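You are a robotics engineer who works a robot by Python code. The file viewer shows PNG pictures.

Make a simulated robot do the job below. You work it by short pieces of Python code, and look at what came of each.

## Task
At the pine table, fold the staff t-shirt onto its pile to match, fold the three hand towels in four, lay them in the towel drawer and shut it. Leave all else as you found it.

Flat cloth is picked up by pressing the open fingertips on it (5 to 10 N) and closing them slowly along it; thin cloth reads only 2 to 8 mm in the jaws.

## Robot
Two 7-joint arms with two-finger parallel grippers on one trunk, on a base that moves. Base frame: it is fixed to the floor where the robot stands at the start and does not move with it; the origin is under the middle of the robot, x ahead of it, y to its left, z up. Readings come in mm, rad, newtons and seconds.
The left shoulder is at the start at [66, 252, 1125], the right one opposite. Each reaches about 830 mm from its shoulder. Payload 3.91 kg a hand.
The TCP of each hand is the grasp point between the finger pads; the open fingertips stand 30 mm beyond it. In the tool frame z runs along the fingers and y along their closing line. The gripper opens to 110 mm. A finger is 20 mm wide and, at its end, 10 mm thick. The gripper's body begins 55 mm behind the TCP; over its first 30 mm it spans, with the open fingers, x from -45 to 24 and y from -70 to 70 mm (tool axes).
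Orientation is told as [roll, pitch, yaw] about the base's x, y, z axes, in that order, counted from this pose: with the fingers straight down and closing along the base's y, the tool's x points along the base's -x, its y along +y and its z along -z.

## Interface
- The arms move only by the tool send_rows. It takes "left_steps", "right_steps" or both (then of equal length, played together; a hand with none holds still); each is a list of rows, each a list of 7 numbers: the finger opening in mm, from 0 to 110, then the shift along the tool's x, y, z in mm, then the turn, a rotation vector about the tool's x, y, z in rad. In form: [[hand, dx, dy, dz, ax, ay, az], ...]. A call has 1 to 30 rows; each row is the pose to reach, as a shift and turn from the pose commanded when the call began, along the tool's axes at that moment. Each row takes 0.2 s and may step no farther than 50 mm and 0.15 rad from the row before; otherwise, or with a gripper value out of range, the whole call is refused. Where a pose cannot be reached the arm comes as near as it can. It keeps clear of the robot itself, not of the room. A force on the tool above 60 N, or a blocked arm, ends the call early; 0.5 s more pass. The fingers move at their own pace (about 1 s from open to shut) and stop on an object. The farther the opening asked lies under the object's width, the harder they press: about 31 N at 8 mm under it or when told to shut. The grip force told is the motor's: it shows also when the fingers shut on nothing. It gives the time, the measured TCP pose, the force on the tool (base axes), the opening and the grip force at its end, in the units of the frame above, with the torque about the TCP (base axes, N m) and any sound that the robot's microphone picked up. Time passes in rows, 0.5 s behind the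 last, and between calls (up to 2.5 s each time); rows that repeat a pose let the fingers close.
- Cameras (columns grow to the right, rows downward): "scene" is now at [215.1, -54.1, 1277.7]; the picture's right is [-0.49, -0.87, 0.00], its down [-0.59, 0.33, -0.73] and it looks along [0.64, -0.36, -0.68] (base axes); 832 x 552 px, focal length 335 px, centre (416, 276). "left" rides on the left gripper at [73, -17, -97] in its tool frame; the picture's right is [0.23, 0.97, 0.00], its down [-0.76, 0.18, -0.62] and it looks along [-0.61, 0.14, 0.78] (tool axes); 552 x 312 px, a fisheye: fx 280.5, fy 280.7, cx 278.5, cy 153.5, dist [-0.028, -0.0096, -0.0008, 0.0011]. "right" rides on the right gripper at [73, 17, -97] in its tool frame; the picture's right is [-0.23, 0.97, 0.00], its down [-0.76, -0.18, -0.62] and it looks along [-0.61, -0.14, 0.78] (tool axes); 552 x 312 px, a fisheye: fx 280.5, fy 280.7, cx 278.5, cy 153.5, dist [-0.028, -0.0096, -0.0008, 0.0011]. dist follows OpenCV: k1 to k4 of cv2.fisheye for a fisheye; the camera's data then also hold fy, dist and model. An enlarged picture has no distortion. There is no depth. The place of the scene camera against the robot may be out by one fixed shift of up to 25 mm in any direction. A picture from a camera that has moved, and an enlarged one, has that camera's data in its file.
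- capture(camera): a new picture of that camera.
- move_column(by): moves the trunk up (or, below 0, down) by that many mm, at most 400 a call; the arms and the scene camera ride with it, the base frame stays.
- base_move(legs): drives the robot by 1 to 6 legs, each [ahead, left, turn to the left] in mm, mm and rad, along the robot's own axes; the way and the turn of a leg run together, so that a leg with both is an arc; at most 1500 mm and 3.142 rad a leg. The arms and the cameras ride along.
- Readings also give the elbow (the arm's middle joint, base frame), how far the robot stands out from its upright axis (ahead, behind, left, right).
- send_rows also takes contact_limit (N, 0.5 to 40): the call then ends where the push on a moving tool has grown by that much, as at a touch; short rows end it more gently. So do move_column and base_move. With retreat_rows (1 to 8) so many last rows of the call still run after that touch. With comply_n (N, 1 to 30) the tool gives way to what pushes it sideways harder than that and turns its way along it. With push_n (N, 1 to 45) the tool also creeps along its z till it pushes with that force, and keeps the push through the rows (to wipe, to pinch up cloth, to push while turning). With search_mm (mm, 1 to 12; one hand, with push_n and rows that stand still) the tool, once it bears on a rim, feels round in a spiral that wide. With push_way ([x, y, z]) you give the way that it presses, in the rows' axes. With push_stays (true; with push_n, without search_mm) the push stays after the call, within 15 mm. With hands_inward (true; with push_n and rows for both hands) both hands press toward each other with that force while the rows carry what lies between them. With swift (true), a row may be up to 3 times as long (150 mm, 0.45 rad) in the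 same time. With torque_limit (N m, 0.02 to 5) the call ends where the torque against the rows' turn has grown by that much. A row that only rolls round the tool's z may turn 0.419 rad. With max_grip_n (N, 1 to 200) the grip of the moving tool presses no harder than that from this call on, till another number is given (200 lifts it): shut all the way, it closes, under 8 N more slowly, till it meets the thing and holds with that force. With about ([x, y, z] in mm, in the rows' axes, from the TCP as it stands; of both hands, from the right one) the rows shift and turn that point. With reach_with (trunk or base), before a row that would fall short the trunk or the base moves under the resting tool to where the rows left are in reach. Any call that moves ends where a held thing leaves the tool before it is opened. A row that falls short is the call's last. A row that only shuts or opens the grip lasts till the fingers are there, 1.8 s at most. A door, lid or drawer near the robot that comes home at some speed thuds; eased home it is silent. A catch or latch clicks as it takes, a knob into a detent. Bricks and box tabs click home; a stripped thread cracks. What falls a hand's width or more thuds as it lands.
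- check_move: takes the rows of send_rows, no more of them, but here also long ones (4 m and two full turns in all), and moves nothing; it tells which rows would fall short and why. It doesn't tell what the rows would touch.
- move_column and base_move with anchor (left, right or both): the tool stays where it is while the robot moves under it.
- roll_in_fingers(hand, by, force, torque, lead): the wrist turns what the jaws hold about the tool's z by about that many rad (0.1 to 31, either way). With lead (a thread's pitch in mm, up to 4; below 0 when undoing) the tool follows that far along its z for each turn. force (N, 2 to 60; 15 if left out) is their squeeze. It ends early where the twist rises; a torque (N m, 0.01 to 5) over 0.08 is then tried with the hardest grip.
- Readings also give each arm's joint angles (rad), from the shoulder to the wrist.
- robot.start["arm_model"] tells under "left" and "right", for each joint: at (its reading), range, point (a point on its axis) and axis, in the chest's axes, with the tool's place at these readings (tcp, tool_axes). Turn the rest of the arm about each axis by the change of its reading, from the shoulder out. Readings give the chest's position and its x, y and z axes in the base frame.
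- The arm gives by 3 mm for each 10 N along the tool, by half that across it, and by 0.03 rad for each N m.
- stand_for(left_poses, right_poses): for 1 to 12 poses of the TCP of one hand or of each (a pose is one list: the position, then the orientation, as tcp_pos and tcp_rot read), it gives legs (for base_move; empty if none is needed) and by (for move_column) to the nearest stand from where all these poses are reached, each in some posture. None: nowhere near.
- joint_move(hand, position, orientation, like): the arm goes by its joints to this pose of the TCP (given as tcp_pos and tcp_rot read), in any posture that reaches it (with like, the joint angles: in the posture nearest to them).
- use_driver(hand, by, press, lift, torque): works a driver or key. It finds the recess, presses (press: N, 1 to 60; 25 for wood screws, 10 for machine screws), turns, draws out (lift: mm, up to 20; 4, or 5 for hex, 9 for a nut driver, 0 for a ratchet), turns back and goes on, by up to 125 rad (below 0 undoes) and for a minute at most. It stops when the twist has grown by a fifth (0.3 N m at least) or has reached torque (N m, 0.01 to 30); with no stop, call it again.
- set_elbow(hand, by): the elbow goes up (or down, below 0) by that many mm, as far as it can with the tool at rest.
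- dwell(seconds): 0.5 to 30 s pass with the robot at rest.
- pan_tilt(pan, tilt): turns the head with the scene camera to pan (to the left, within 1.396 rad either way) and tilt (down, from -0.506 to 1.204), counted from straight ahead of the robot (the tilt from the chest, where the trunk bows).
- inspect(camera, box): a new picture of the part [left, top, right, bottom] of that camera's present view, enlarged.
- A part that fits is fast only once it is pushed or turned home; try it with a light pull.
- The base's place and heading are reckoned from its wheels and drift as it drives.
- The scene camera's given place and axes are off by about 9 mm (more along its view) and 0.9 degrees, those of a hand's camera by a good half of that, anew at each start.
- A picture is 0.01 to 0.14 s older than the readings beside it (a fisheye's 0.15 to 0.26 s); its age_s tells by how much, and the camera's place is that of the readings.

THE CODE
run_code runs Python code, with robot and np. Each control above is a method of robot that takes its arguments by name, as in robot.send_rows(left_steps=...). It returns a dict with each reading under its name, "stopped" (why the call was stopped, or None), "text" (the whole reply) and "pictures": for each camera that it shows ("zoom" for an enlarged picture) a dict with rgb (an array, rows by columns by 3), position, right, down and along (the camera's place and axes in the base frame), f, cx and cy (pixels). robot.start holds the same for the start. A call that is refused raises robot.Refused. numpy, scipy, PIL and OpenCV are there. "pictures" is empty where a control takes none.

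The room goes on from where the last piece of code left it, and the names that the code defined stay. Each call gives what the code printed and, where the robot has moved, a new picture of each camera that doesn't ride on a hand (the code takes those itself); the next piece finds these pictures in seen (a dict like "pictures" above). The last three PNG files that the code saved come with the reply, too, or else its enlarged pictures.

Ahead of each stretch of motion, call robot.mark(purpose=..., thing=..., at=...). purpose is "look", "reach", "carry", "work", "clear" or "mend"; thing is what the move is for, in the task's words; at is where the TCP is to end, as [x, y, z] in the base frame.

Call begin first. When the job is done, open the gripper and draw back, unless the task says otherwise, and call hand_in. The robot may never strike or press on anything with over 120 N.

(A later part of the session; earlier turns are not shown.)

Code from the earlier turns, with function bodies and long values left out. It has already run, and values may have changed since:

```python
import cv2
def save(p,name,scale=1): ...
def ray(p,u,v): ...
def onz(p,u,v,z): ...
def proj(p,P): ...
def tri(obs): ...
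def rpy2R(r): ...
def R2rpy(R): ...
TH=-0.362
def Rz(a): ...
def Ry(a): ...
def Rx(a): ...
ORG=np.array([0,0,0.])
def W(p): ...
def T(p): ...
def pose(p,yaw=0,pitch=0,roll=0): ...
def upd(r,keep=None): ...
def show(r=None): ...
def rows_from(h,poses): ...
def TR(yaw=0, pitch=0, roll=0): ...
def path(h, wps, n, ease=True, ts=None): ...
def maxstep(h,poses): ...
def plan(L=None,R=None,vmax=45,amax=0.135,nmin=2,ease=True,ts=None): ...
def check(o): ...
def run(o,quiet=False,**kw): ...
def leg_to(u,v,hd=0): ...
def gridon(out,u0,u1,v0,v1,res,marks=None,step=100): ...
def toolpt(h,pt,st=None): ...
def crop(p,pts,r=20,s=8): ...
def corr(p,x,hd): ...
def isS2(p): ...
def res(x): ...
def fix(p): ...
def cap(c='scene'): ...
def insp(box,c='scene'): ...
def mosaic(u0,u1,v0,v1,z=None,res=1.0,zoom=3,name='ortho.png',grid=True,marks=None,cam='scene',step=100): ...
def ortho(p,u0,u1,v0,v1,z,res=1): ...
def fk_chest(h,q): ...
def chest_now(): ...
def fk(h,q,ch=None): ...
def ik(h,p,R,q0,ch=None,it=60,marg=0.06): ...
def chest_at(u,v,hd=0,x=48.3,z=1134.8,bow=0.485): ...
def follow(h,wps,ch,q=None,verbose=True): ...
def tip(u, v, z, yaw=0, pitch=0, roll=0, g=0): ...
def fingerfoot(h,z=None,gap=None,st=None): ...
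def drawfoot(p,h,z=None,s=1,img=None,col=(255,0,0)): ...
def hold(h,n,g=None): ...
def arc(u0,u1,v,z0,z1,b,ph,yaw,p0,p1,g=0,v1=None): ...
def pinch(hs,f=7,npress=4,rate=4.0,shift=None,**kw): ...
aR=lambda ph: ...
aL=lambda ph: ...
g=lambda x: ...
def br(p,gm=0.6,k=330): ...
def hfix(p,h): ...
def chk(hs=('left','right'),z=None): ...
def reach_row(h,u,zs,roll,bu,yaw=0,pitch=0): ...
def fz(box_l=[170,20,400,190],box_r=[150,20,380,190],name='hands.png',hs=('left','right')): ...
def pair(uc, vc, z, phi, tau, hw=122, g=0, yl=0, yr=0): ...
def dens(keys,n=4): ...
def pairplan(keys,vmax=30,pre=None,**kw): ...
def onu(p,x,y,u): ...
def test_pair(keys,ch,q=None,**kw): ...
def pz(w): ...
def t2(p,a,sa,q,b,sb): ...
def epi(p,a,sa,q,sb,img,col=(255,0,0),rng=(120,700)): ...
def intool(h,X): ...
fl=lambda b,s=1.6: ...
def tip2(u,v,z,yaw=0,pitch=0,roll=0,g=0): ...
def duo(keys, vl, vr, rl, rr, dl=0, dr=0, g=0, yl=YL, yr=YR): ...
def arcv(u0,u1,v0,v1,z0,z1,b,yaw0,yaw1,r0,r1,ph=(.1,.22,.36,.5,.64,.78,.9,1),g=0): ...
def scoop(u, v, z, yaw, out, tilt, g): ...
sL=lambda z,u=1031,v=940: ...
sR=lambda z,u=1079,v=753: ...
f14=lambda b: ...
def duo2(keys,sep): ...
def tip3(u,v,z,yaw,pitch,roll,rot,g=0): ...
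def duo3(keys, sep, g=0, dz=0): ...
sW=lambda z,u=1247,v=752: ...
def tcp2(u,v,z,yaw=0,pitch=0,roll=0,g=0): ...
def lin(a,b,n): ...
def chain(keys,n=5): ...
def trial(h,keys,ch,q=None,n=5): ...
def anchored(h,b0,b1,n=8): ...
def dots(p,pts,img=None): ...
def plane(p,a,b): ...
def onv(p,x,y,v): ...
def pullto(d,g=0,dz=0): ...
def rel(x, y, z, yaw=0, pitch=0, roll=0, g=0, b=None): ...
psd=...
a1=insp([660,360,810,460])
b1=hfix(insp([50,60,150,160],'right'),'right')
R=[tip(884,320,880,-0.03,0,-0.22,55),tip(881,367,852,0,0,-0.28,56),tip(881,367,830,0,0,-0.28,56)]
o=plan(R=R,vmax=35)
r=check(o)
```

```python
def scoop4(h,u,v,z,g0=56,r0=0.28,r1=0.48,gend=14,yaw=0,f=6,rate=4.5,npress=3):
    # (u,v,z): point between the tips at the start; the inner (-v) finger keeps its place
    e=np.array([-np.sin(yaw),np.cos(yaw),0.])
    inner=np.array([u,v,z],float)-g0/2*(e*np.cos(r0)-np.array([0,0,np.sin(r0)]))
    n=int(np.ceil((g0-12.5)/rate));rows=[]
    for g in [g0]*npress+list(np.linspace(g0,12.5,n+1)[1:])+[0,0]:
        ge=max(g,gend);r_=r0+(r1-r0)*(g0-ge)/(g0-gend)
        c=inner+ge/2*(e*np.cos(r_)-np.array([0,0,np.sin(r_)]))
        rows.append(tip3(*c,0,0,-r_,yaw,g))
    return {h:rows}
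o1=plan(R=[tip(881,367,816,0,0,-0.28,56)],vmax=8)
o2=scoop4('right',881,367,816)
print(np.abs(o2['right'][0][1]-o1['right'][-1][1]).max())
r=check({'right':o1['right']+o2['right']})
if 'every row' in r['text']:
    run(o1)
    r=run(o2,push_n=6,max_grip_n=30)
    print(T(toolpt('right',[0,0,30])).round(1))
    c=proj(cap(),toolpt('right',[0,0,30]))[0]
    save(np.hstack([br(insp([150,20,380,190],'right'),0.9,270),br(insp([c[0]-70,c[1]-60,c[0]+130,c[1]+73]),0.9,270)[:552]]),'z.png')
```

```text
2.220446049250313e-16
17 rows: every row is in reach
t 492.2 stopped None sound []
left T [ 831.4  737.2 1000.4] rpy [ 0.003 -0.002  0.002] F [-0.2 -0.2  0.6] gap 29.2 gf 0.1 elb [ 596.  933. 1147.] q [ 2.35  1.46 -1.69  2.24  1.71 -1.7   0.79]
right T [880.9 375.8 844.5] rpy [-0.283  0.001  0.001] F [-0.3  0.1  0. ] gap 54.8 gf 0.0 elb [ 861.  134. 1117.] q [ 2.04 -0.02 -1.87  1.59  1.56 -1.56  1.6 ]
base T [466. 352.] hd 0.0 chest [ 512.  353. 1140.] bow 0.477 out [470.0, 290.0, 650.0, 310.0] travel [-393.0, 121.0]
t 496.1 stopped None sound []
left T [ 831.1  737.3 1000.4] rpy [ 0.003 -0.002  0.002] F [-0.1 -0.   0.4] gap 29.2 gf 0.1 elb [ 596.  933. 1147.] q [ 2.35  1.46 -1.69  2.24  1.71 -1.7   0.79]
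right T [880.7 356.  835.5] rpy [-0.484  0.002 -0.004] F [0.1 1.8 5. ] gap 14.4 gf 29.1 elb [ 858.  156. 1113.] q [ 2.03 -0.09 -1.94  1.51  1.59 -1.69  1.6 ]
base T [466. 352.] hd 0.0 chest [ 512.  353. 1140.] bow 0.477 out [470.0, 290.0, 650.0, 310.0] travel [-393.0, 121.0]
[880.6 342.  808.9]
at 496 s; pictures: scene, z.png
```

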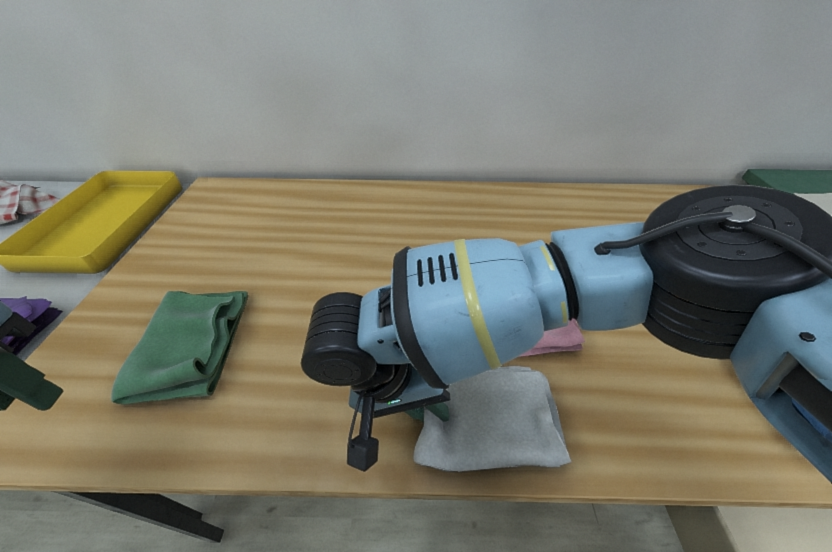

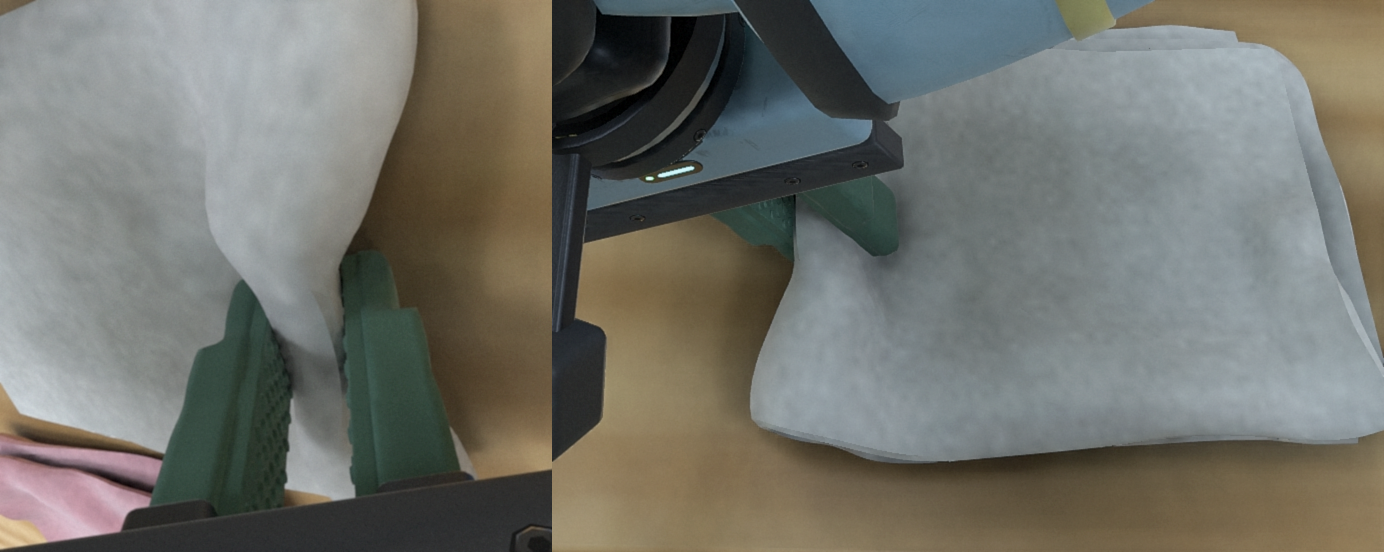

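```python
robot.mark(purpose='carry',thing='white hand towel',at=[float(x) for x in tip(685,-215,685)[0]])
R=[tip(881,332,850,0,0,-0.45),tip(881,290,925,0,0,-0.3),tip(880,225,990,0,0,-0.12),tip(878,185,1035,0,0,0)]
o=plan(R=R,vmax=28)
r=check(o)
if 'every row' in r['text']:
    run(o)
    c=proj(cap(),toolpt('right',[0,0,30]))[0]
    save(np.hstack([br(insp([120,0,430,230],'right'),0.9,270),br(insp([c[0]-170,c[1]-60,c[0]+130,c[1]+140]),0.9,270)[:552]]),'z.png')
    save(br(cap('left'),0.9,270),'l.png',2)
```

```text
14 rows: every row is in reach
t 499.4 stopped None sound []
left T [ 831.4  737.3 1000.3] rpy [ 0.003 -0.002  0.002] F [-0.1 -0.4  0.3] gap 29.2 gf 0.1 elb [ 596.  933. 1148.] q [ 2.35  1.46 -1.69  2.24  1.71 -1.7   0.79]
right T [ 878.2  184.1 1062.3] rpy [-0.002 -0.002  0.006] F [-0.7  0.1 -0.6] gap 13.6 gf 26.2 elb [ 782. -105. 1204.] q [ 2.32  0.75 -1.5   2.07  1.87 -1.7   1.34]
base T [466. 352.] hd 0.0 chest [ 512.  353. 1140.] bow 0.476 out [460.0, 290.0, 650.0, 520.0] travel [-393.0, 121.0]
at 502 s; pictures: scene, z.png, l.png
```

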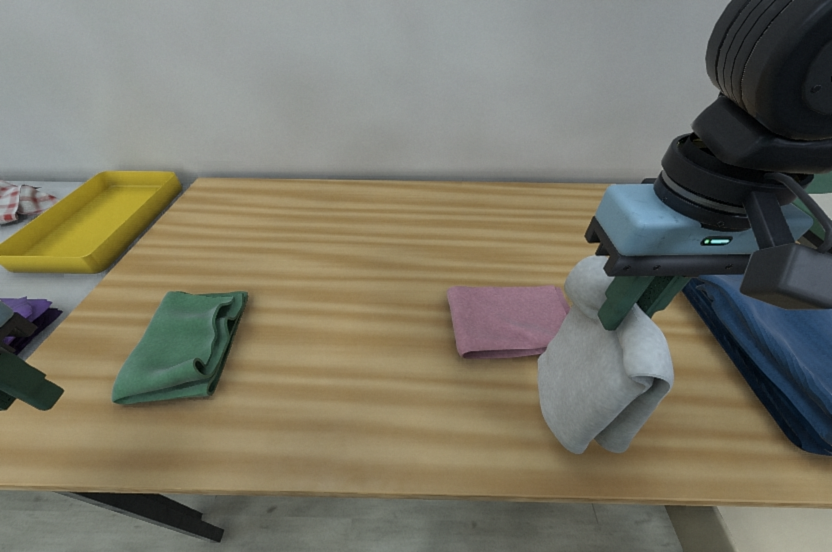

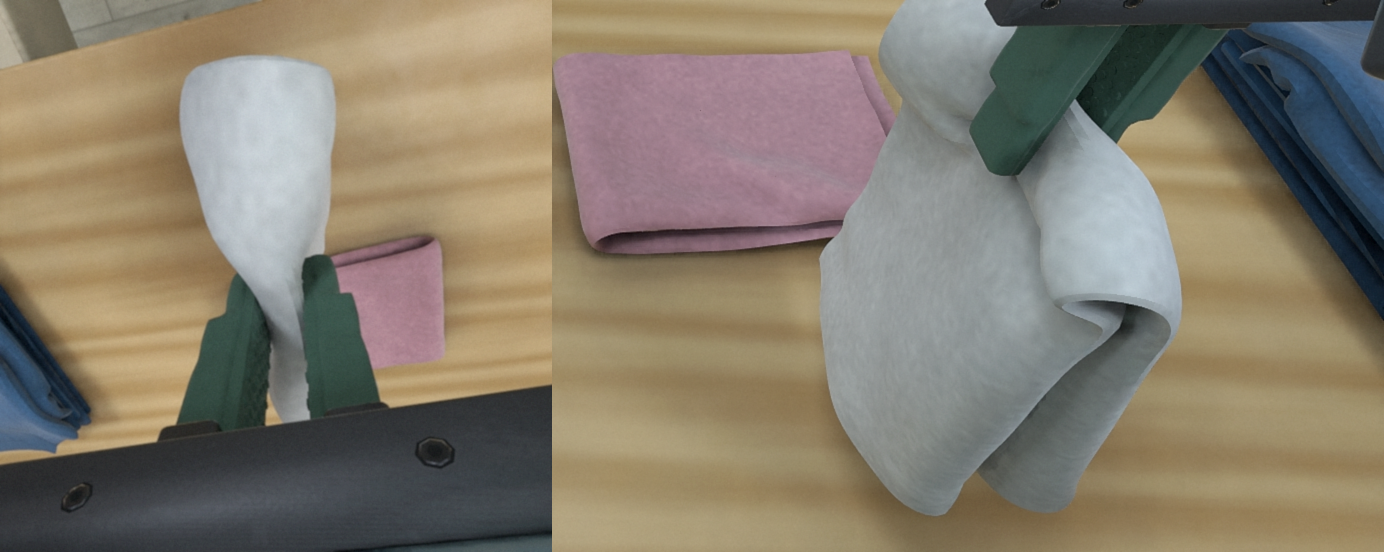

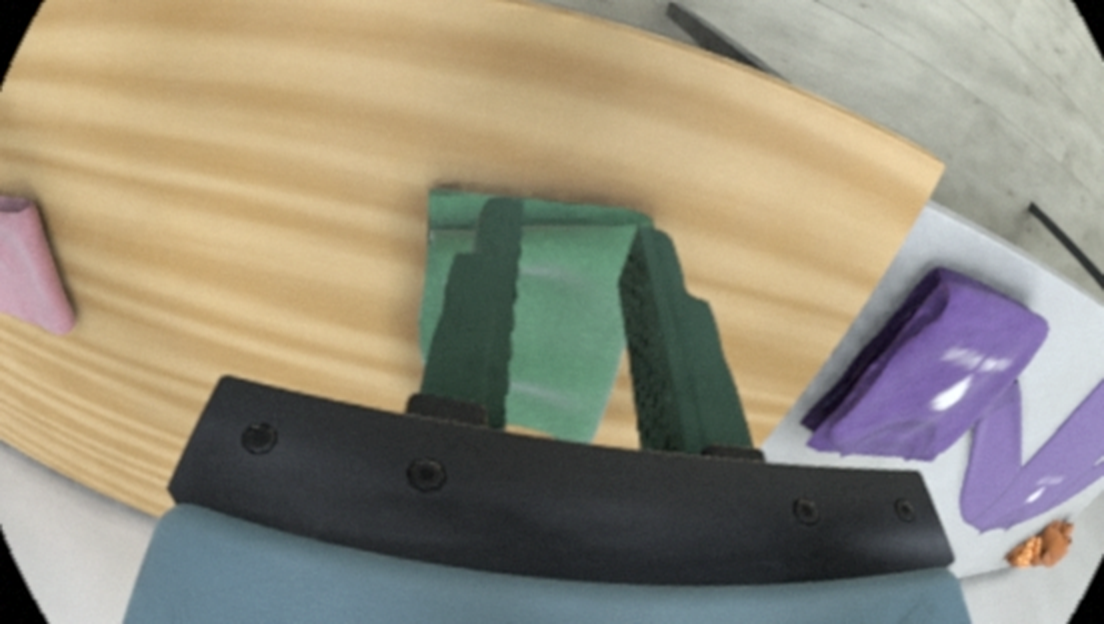

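```python
r=robot.base_move(legs=[leg_to(440,280,-0.7)]);upd(r);show(r)
R=[tip(672,-250,1005,-0.3,0,-0.1),tip(684,-365,965,0,0,-0.2),tip(684,-372,885,0,0,-0.28)]
o=plan(R=R,vmax=32)
r=check(o)
if 'every row' in r['text']:
    run(o)
    c=proj(cap(),toolpt('right',[0,0,130]))[0]
    save(np.hstack([br(insp([120,0,430,230],'right'),0.9,270),br(insp([c[0]-110,c[1]-70,c[0]+110,c[1]+76]),0.9,270)[:552]]),'z.png')
```

```text
t 505.6 stopped None sound []
left T [ 965.9  348.9 1000.3] rpy [ 0.003 -0.002 -0.679] F [-0.4 -0.1  0.5] gap 29.2 gf 0.1 elb [ 906.  648. 1146.] q [ 2.36  1.46 -1.68  2.24  1.71 -1.7   0.8 ]
right T [ 653.9 -110.5 1061.8] rpy [ 0.    -0.003 -0.675] F [-0.6  0.4 -0.4] gap 12.0 gf 21.1 elb [ 396. -274. 1208.] q [ 2.35  0.75 -1.52  2.07  1.88 -1.68  1.33]
base T [442. 281.] hd -0.683 chest [ 476.  251. 1138.] bow 0.48 out [460.0, 290.0, 650.0, 520.0] travel [-393.0, 122.0]
17 rows: every row is in reach
t 510.0 stopped None sound []
left T [ 965.8  348.4 1000.2] rpy [ 0.003 -0.002 -0.679] F [-0.4 -0.3  0.2] gap 29.2 gf 0.1 elb [ 906.  648. 1145.] q [ 2.36  1.46 -1.68  2.24  1.72 -1.7   0.8 ]
right T [ 683.8 -363.6  913.5] rpy [-0.279  0.004  0.003] F [-0.4  0.4 -0.3] gap 12.0 gf 20.9 elb [ 378. -287. 1131.] q [ 2.08  0.83 -1.71  1.54  1.31 -1.47  0.05]
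base T [442. 281.] hd -0.685 chest [ 476.  250. 1138.] bow 0.48 out [640.0, 290.0, 650.0, 550.0] travel [-393.0, 122.0]
at 511 s; pictures: scene, z.png
```

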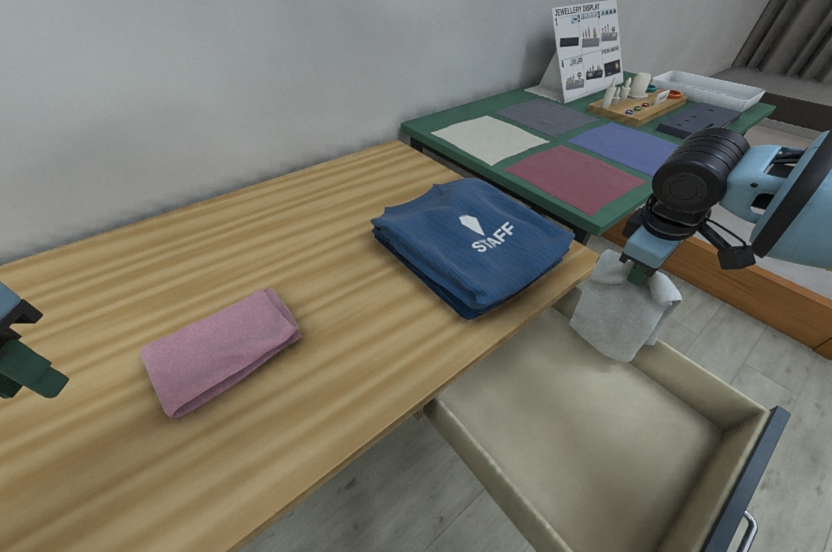

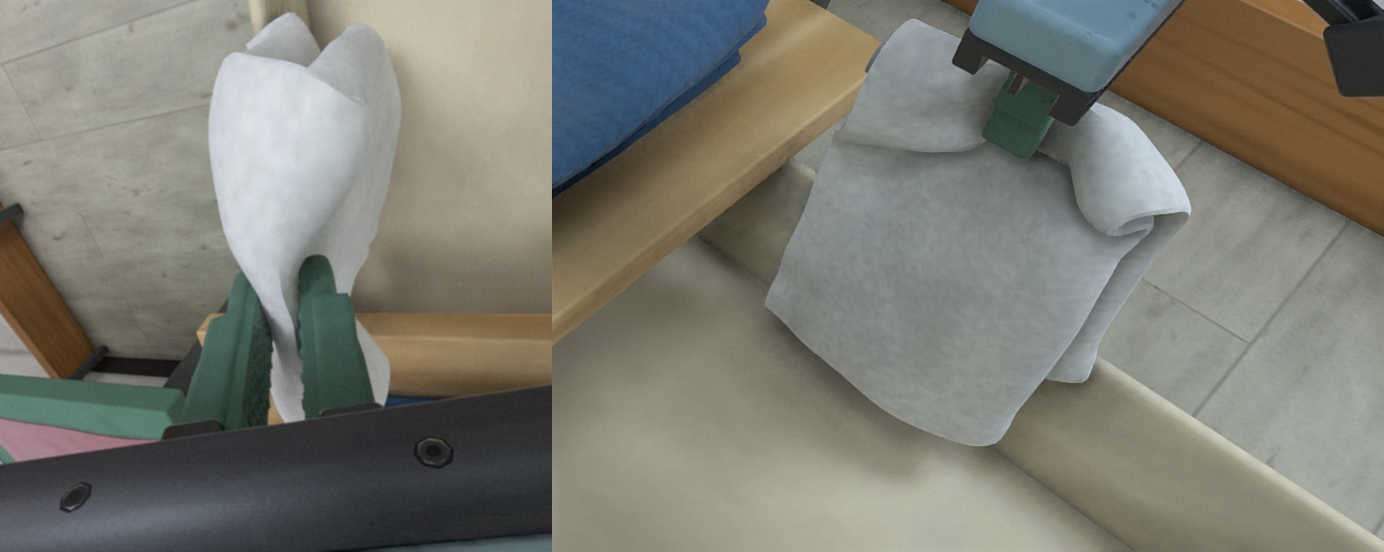

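```python
a1=insp([600,310,705,380]);b1=hfix(insp([200,0,330,100],'right'),'right')
save(np.hstack([br(a1,0.9,260),br(b1,1.0,255)]),'z.png')
save(br(cap('right'),0.9,270),'r.png',2)
```

```text
at 511 s; pictures: z.png, r.png
```

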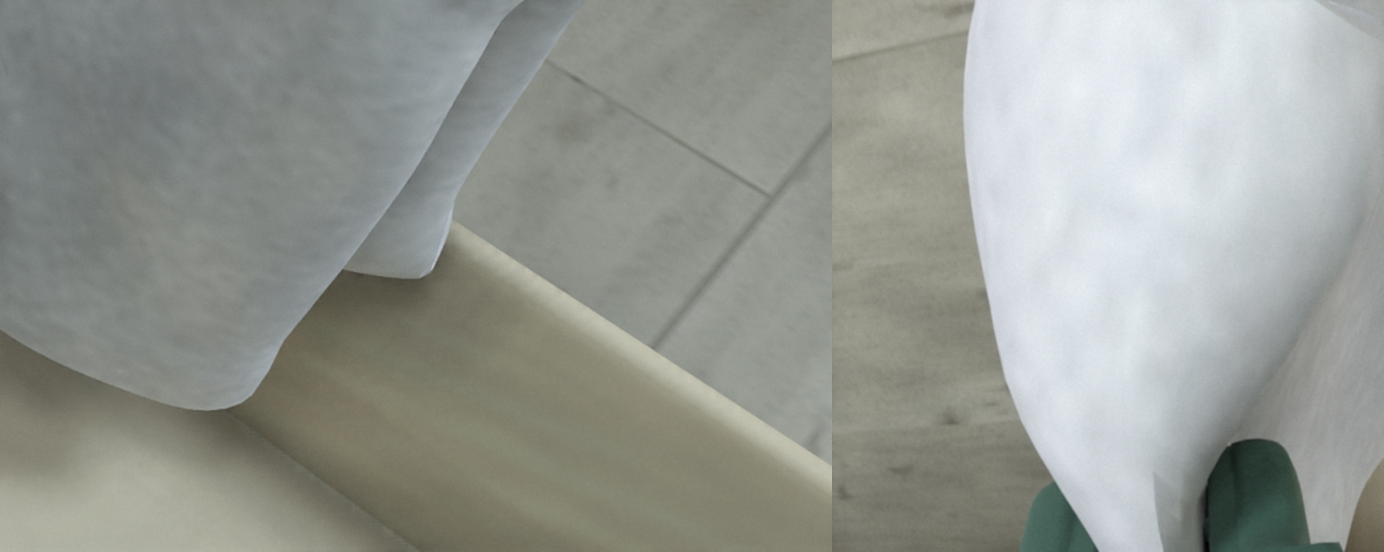

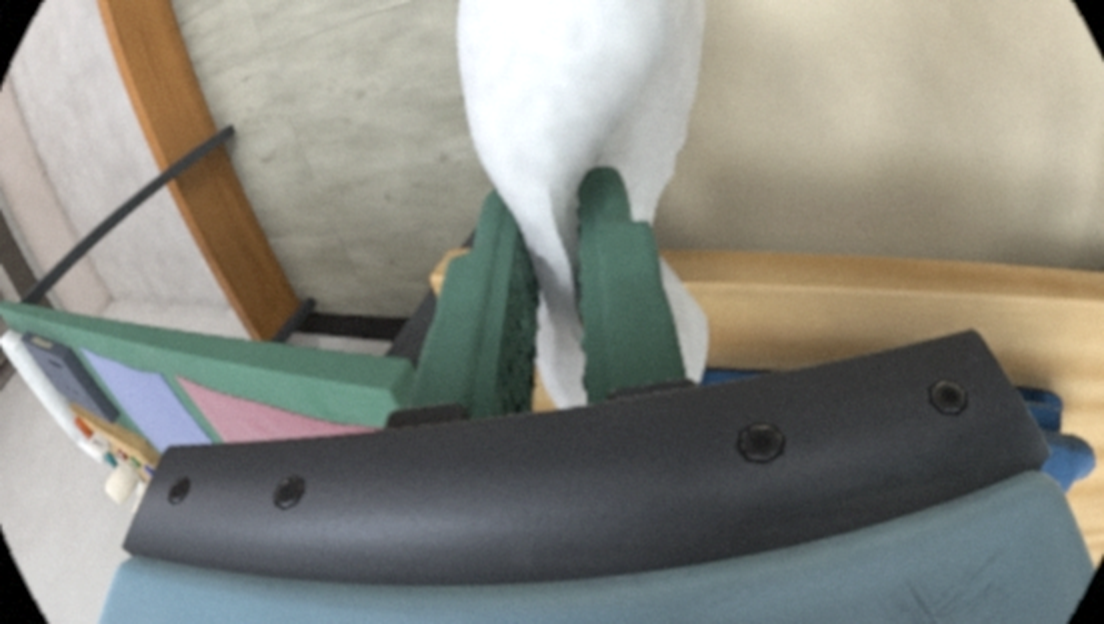

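```python
b1=hfix(insp([130,0,420,220],'right'),'right')
save(br(b1,1.0,255)[:200,150:450],'z.png',4)
b2=hfix(insp([100,0,450,310],'right'),'right')
save(br(b2,1.0,255),'z2.png',2)
print(T(b1['position']).round(),T(a1['position']).round())
for v in(-370,-385,-400,-415,-430): print(v,'rear',onv(a1,425,277,v).round(),'front',onv(a1,215,408,v).round(),'rim',onv(a1,470,240,v).round(),'floor',onv(a1,240,420,v).round())
```

```text
[ 614. -319. 1006.] [ 631.  155. 1285.]
-370 rear [ 618. -370.  793.] front [ 631. -370.  721.] rim [ 616. -370.  809.] floor [ 626. -370.  722.]
-385 rear [ 617. -385.  779.] front [ 631. -385.  704.] rim [ 616. -385.  795.] floor [ 625. -385.  706.]
-400 rear [ 617. -400.  765.] front [ 631. -400.  688.] rim [ 615. -400.  782.] floor [ 625. -400.  690.]
-415 rear [ 616. -415.  751.] front [ 631. -415.  672.] rim [ 615. -415.  768.] floor [ 625. -415.  674.]
-430 rear [ 616. -430.  737.] front [ 631. -430.  656.] rim [ 614. -430.  755.] floor [ 625. -430.  658.]
at 511 s; pictures: z.png, z2.png
```

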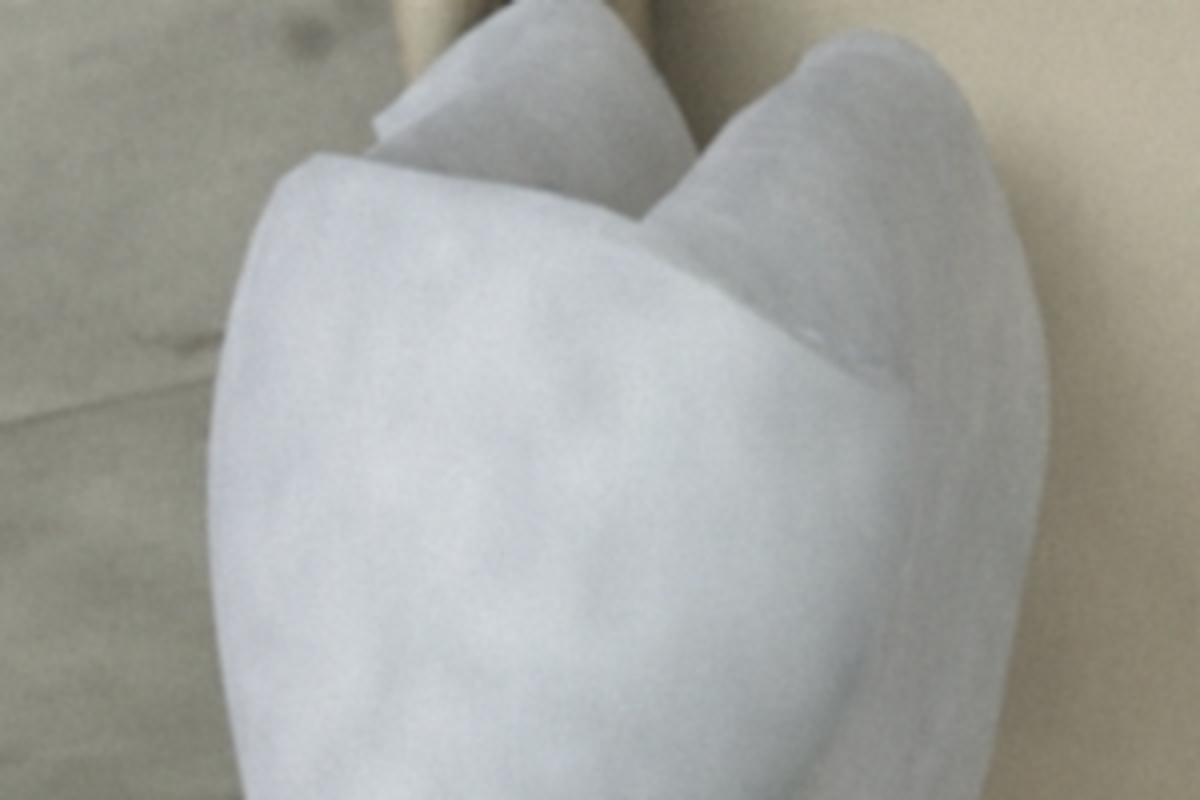

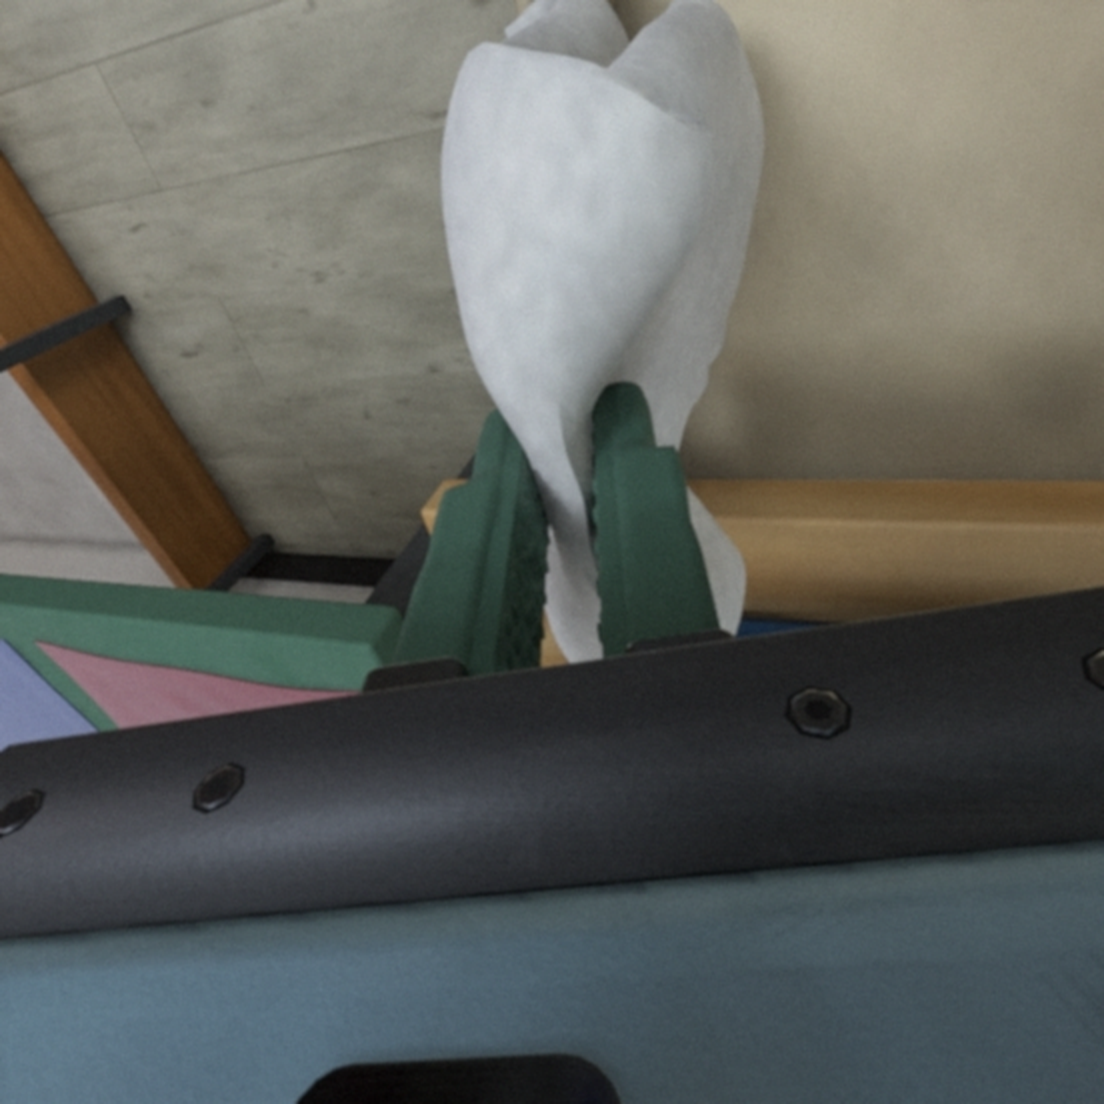

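```python
R=[tip(684,-356,852,0,0,-0.32),tip(684,-296,782,0,0,-0.42),tip(684,-222,715,0,0,-0.5)]
o=plan(R=R,vmax=22)
r=check(o)
if 'every row' in r['text']:
    run(o)
    c=proj(cap(),toolpt('right',[0,0,80]))[0]
    save(np.hstack([br(insp([110,0,440,240],'right'),0.9,270),br(insp([c[0]-110,c[1]-90,c[0]+110,c[1]+56]),0.9,270)[:552]]),'z.png')
```

```text
14 rows: every row is in reach
t 514.3 stopped None sound []
left T [ 965.8  348.4 1000.2] rpy [ 0.003 -0.002 -0.679] F [-0.6 -0.2  0.1] gap 29.2 gf 0.1 elb [ 906.  648. 1145.] q [ 2.36  1.46 -1.68  2.24  1.72 -1.7   0.8 ]
right T [ 683.4 -207.4  741.2] rpy [-0.498  0.    -0.003] F [-0.3  0.2  0.1] gap 11.6 gf 20.6 elb [ 443. -258. 1040.] q [ 1.78  0.6  -1.9   1.8   0.82 -1.48  0.74]
base T [442. 281.] hd -0.685 chest [ 476.  251. 1138.] bow 0.48 out [530.0, 290.0, 650.0, 490.0] travel [-393.0, 122.0]
at 514 s; pictures: scene, z.png
```

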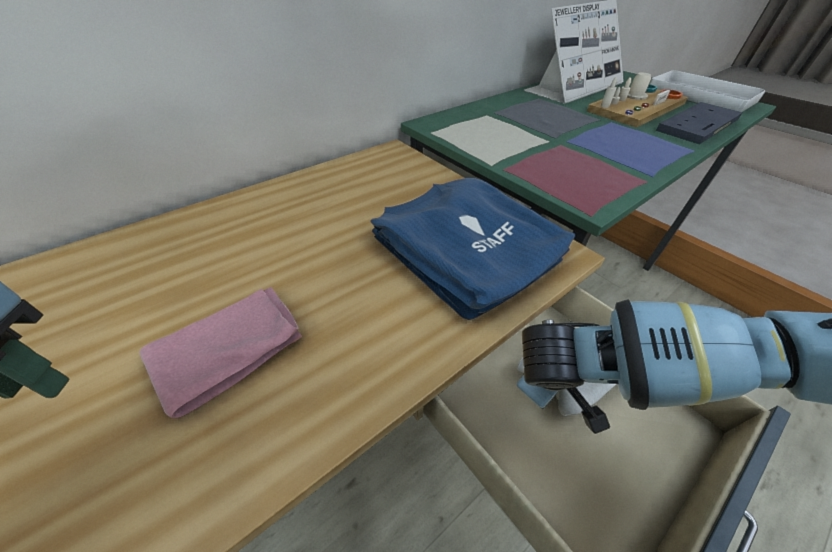

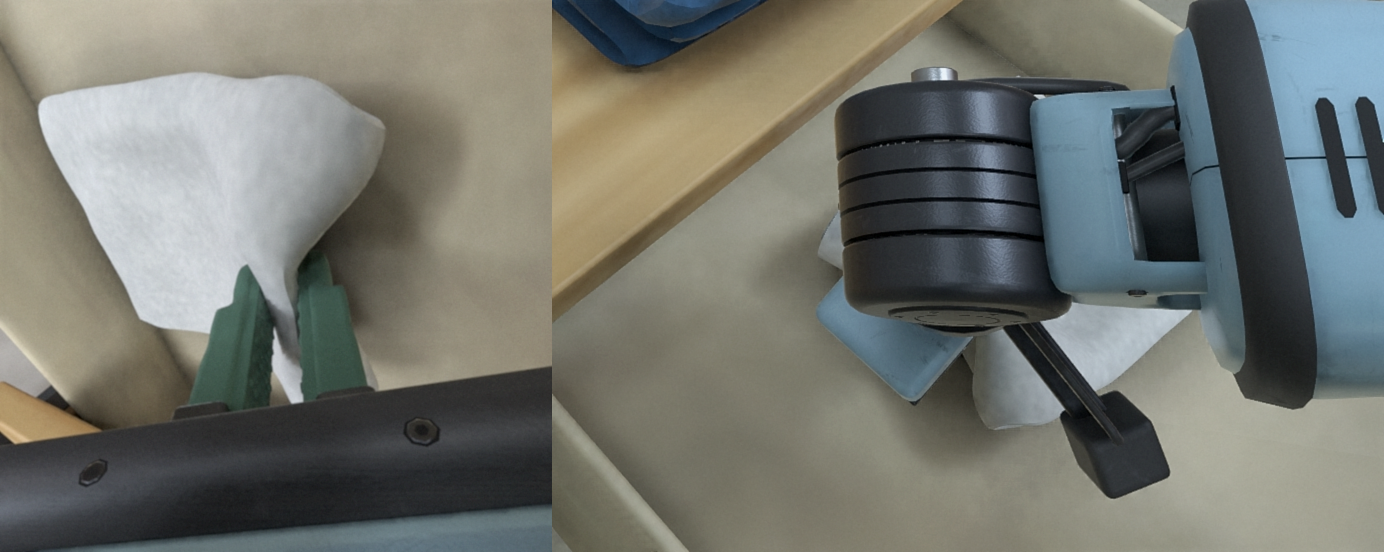

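```python
R=[tip(684,-200,696,0,0,-0.54),tip(684,-188,680,0,0,-0.55)]
o=plan(R=R,vmax=12)
r=run(o,contact_limit=4)
save(br(insp([110,0,440,240],'right'),0.9,270),'z.png',1.6)
```

```text
t 517.2 stopped stopped in row 6 (right hand): the force on the tool changed by as much as was asked; the commanded pose now lies on the row's line, as far along as the tool got sound []
left T [ 965.5  348.6 1000.2] rpy [ 0.003 -0.002 -0.679] F [-0.3 -0.2  0.3] gap 29.2 gf 0.0 elb [ 906.  648. 1146.] q [ 2.36  1.46 -1.68  2.24  1.71 -1.7   0.8 ]
right T [ 684.8 -173.1  709. ] rpy [-0.557 -0.005 -0.003] F [-1.3 -0.4  3.1] gap 12.0 gf 21.0 elb [ 467. -238. 1015.] q [ 1.7   0.49 -1.95  1.76  0.72 -1.53  0.86]
base T [442. 281.] hd -0.685 chest [ 476.  251. 1139.] bow 0.478 out [510.0, 290.0, 650.0, 460.0] travel [-393.0, 121.0]
at 517 s; pictures: scene, z.png
```

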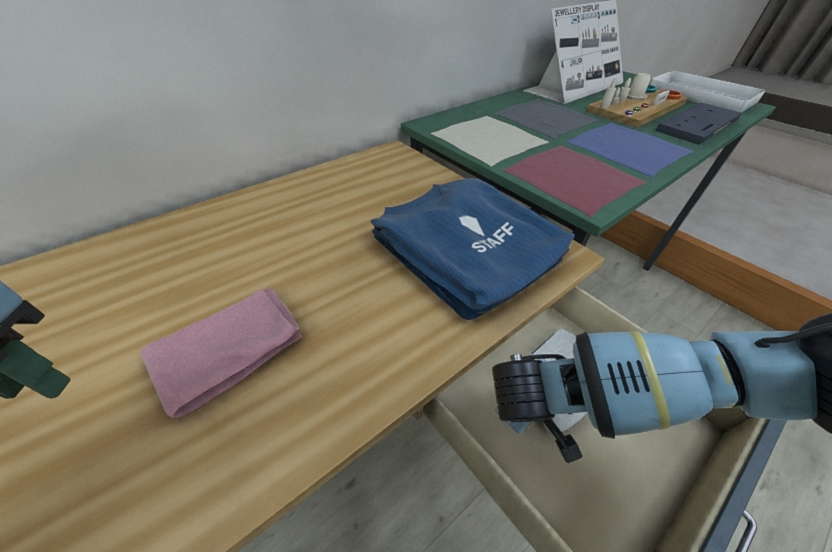

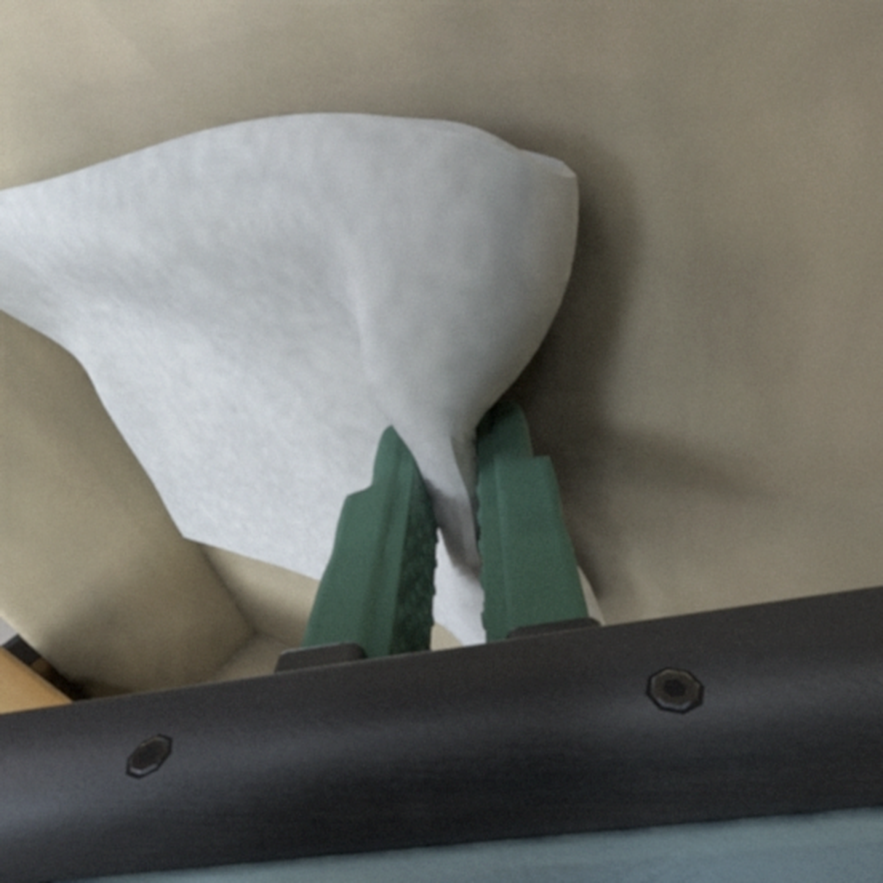

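```python
c0=T(toolpt('right',[0,0,30]));print(c0.round(1))
R=[tip(c0[0],c0[1]-1,c0[2]+7,0,0,-0.55,28),tip(c0[0],c0[1]+12,c0[2]+12,0,0,-0.52,32),tip(c0[0],c0[1]+42,c0[2]+30,0,0,-0.42,34),tip(c0[0]-5,c0[1]+70,790,-0.05,0,-0.25,44),tip(670,-80,890,-0.45,0,-0.2,56)]
o=plan(R=R,vmax=34,ts=np.array([3,4.5,6.5,10,14.]),ease=False,nmin=14)
r=check(o)
if 'every row' in r['text']:
    robot.mark(purpose='clear',thing='white hand towel',at=[float(x) for x in R[-1][0]])
    run(o)
    save(br(insp([480,290,720,450]),0.9,270),'z.png',1.3)
    prd=hfix(cap('right'),'right');save(br(prd,0.9,270),'r.png',2)
```

```text
[ 684.9 -189.   683.5]
14 rows: every row is in reach
t 520.7 stopped None sound []
left T [ 965.6  348.6 1000.1] rpy [ 0.003 -0.002 -0.679] F [-0.6 -0.2  0.3] gap 29.2 gf 0.1 elb [ 906.  648. 1146.] q [ 2.36  1.46 -1.68  2.24  1.71 -1.7   0.8 ]
right T [669.7 -76.6 919.6] rpy [-0.176 -0.081 -0.438] F [-0.6  0.6 -0.1] gap 56.4 gf 0.1 elb [ 457. -263. 1094.] q [ 1.92  0.58 -1.51  2.18  1.36 -1.77  1.33]
base T [442. 281.] hd -0.685 chest [ 476.  251. 1139.] bow 0.479 out [440.0, 290.0, 650.0, 470.0] travel [-393.0, 121.0]
at 521 s; pictures: scene, z.png, r.png
```

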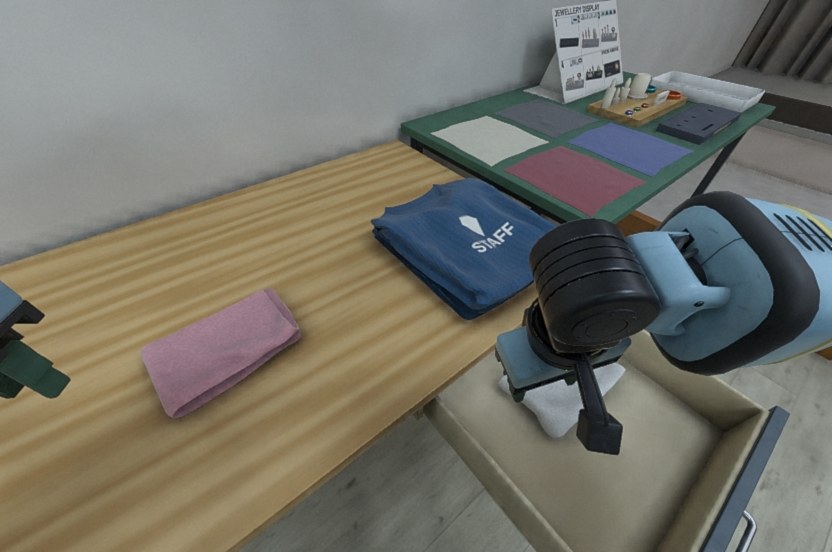

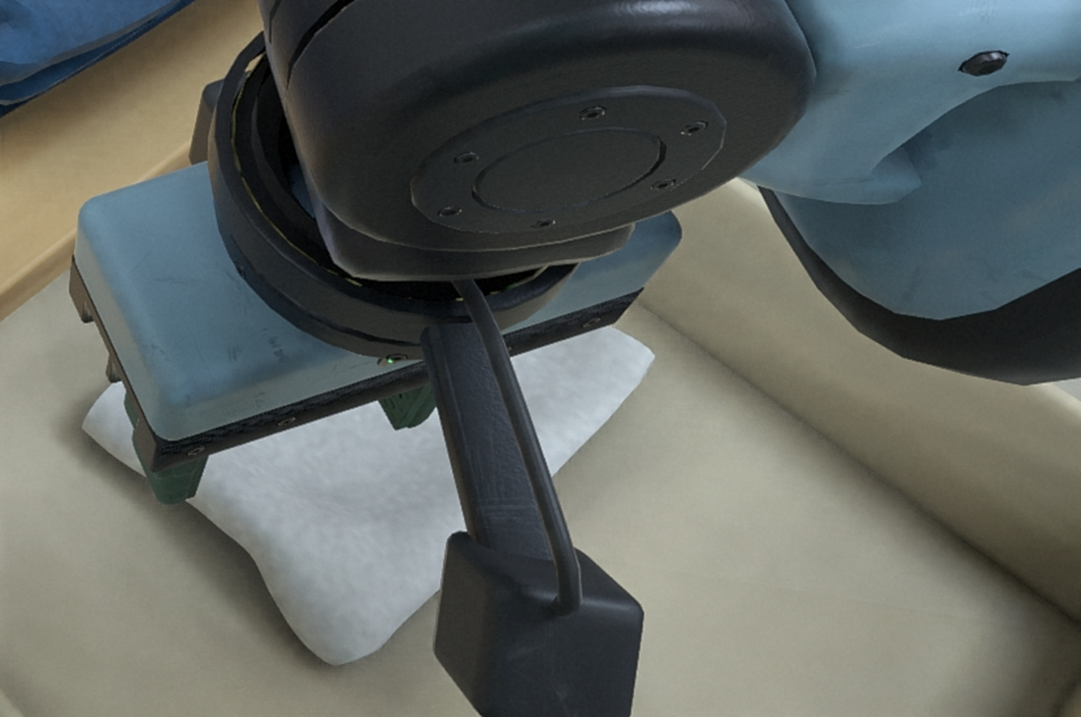

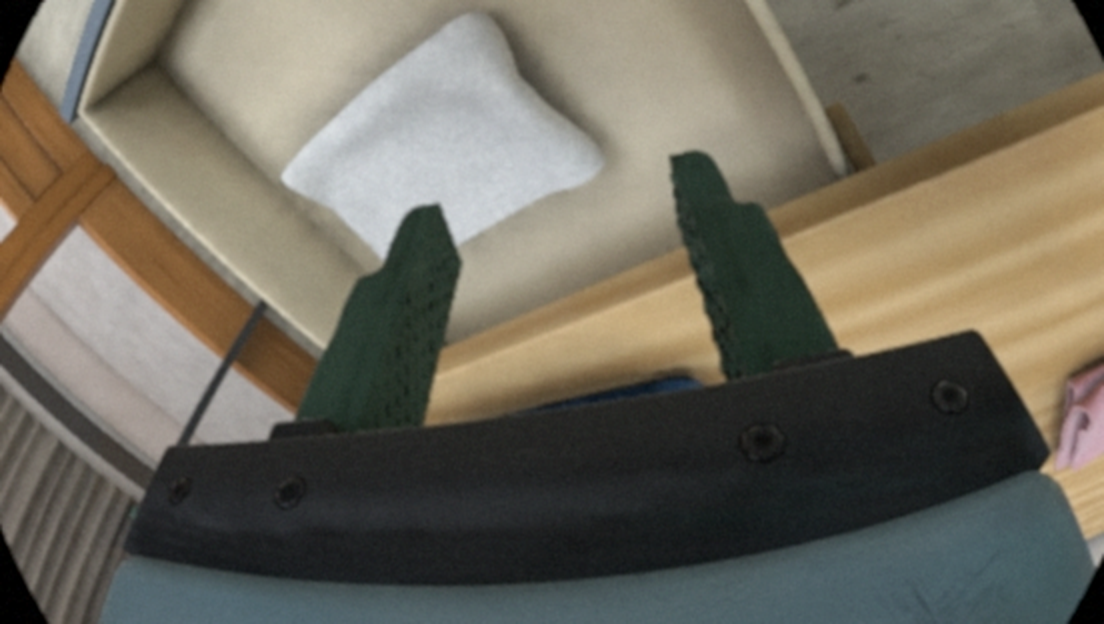

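```python
q=hfix(insp([60,0,330,170],'right'),'right');save(br(q,1.0,255),'z.png',2)
def orth(p,u0,u1,v0,v1,z,res=0.6,step=50):
    us=np.arange(u1,u0,-res);vs=np.arange(v1,v0,-res);VV,UU=np.meshgrid(vs,us)
    P=(Rz(TH)@np.stack([UU.ravel(),VV.ravel(),np.full(UU.size,z)])).T+ORG
    m=(proj(p,P)-0.5).reshape(UU.shape+(2,)).astype(np.float32)
    return gridon(cv2.remap(p['rgb'],m[...,0],m[...,1],cv2.INTER_CUBIC),u0,u1,v0,v1,res,None,step)
save(orth(prd,380,850,-460,40,688),'ortho.png')
```

```text
at 521 s; pictures: z.png, ortho.png
```

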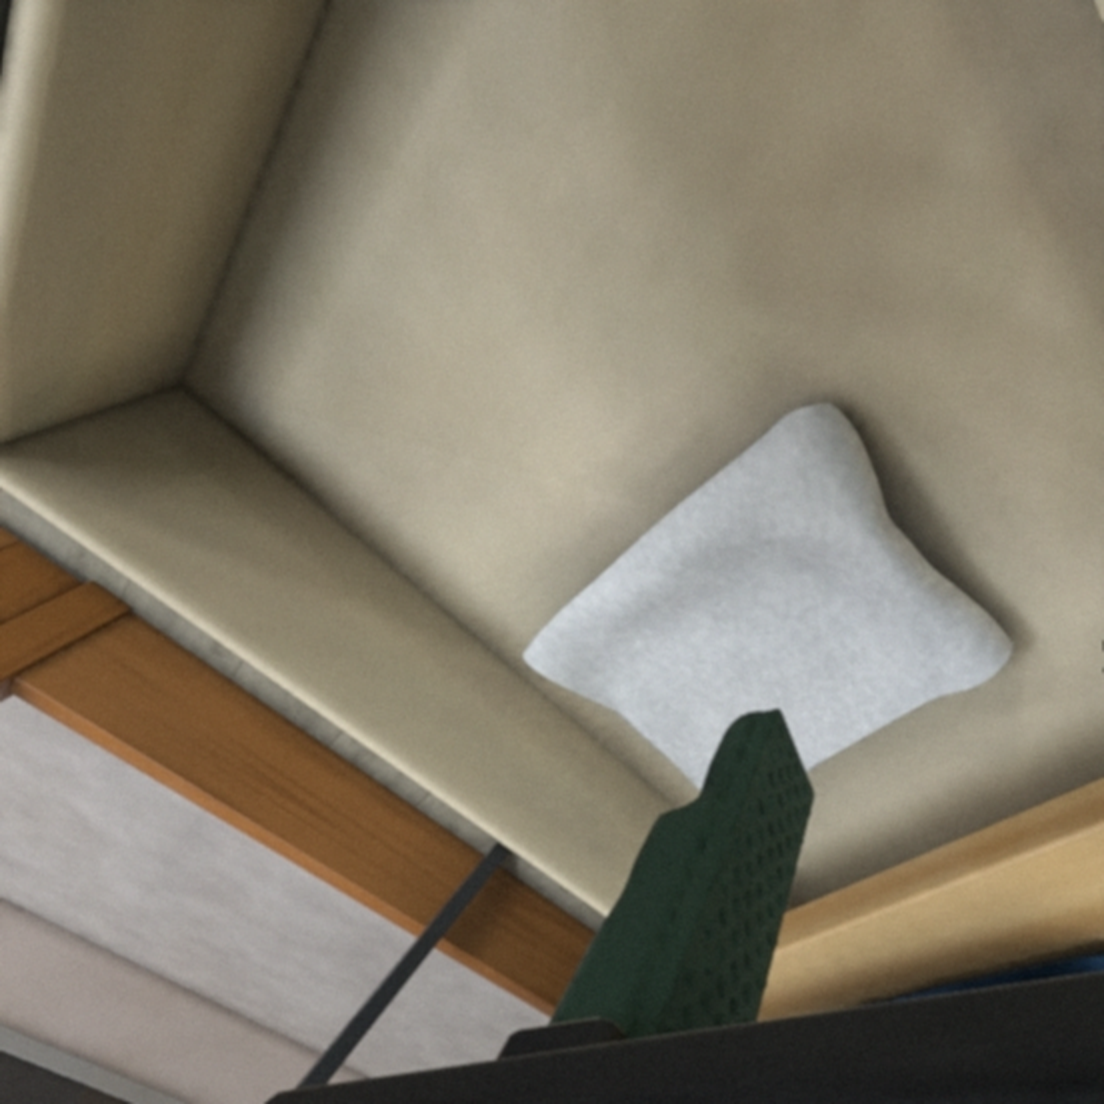

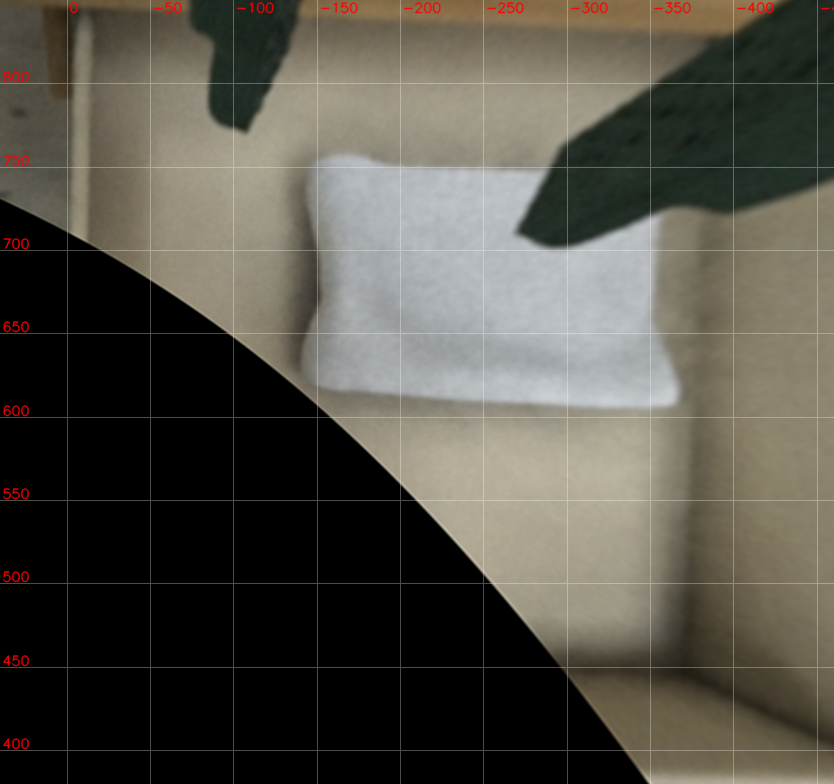

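```python
robot.mark(purpose='reach',thing='pink hand towel',at=[float(x) for x in tip(1050,285,816)[0]])
r=robot.base_move(legs=[leg_to(490,345,-0.15)]);upd(r);show(r)
mosaic(850,1250,0,900,z=815,res=0.8)
```

```text
t 522.9 stopped None sound []
left T [ 905.3  668.9 1000.1] rpy [ 0.004 -0.002 -0.146] F [ 0.1 -0.3  0.2] gap 29.2 gf 0.0 elb [ 702.  897. 1146.] q [ 2.36  1.46 -1.68  2.24  1.71 -1.7   0.8 ]
right T [865.8 152.6 919.2] rpy [-0.178 -0.078  0.095] F [-0.8  0.   0.3] gap 56.4 gf 0.1 elb [ 776. -115. 1093.] q [ 1.92  0.58 -1.52  2.17  1.36 -1.78  1.33]
base T [487. 346.] hd -0.152 chest [ 533.  336. 1139.] bow 0.479 out [440.0, 290.0, 650.0, 470.0] travel [-393.0, 121.0]
at 523 s; pictures: scene, ortho.png
```

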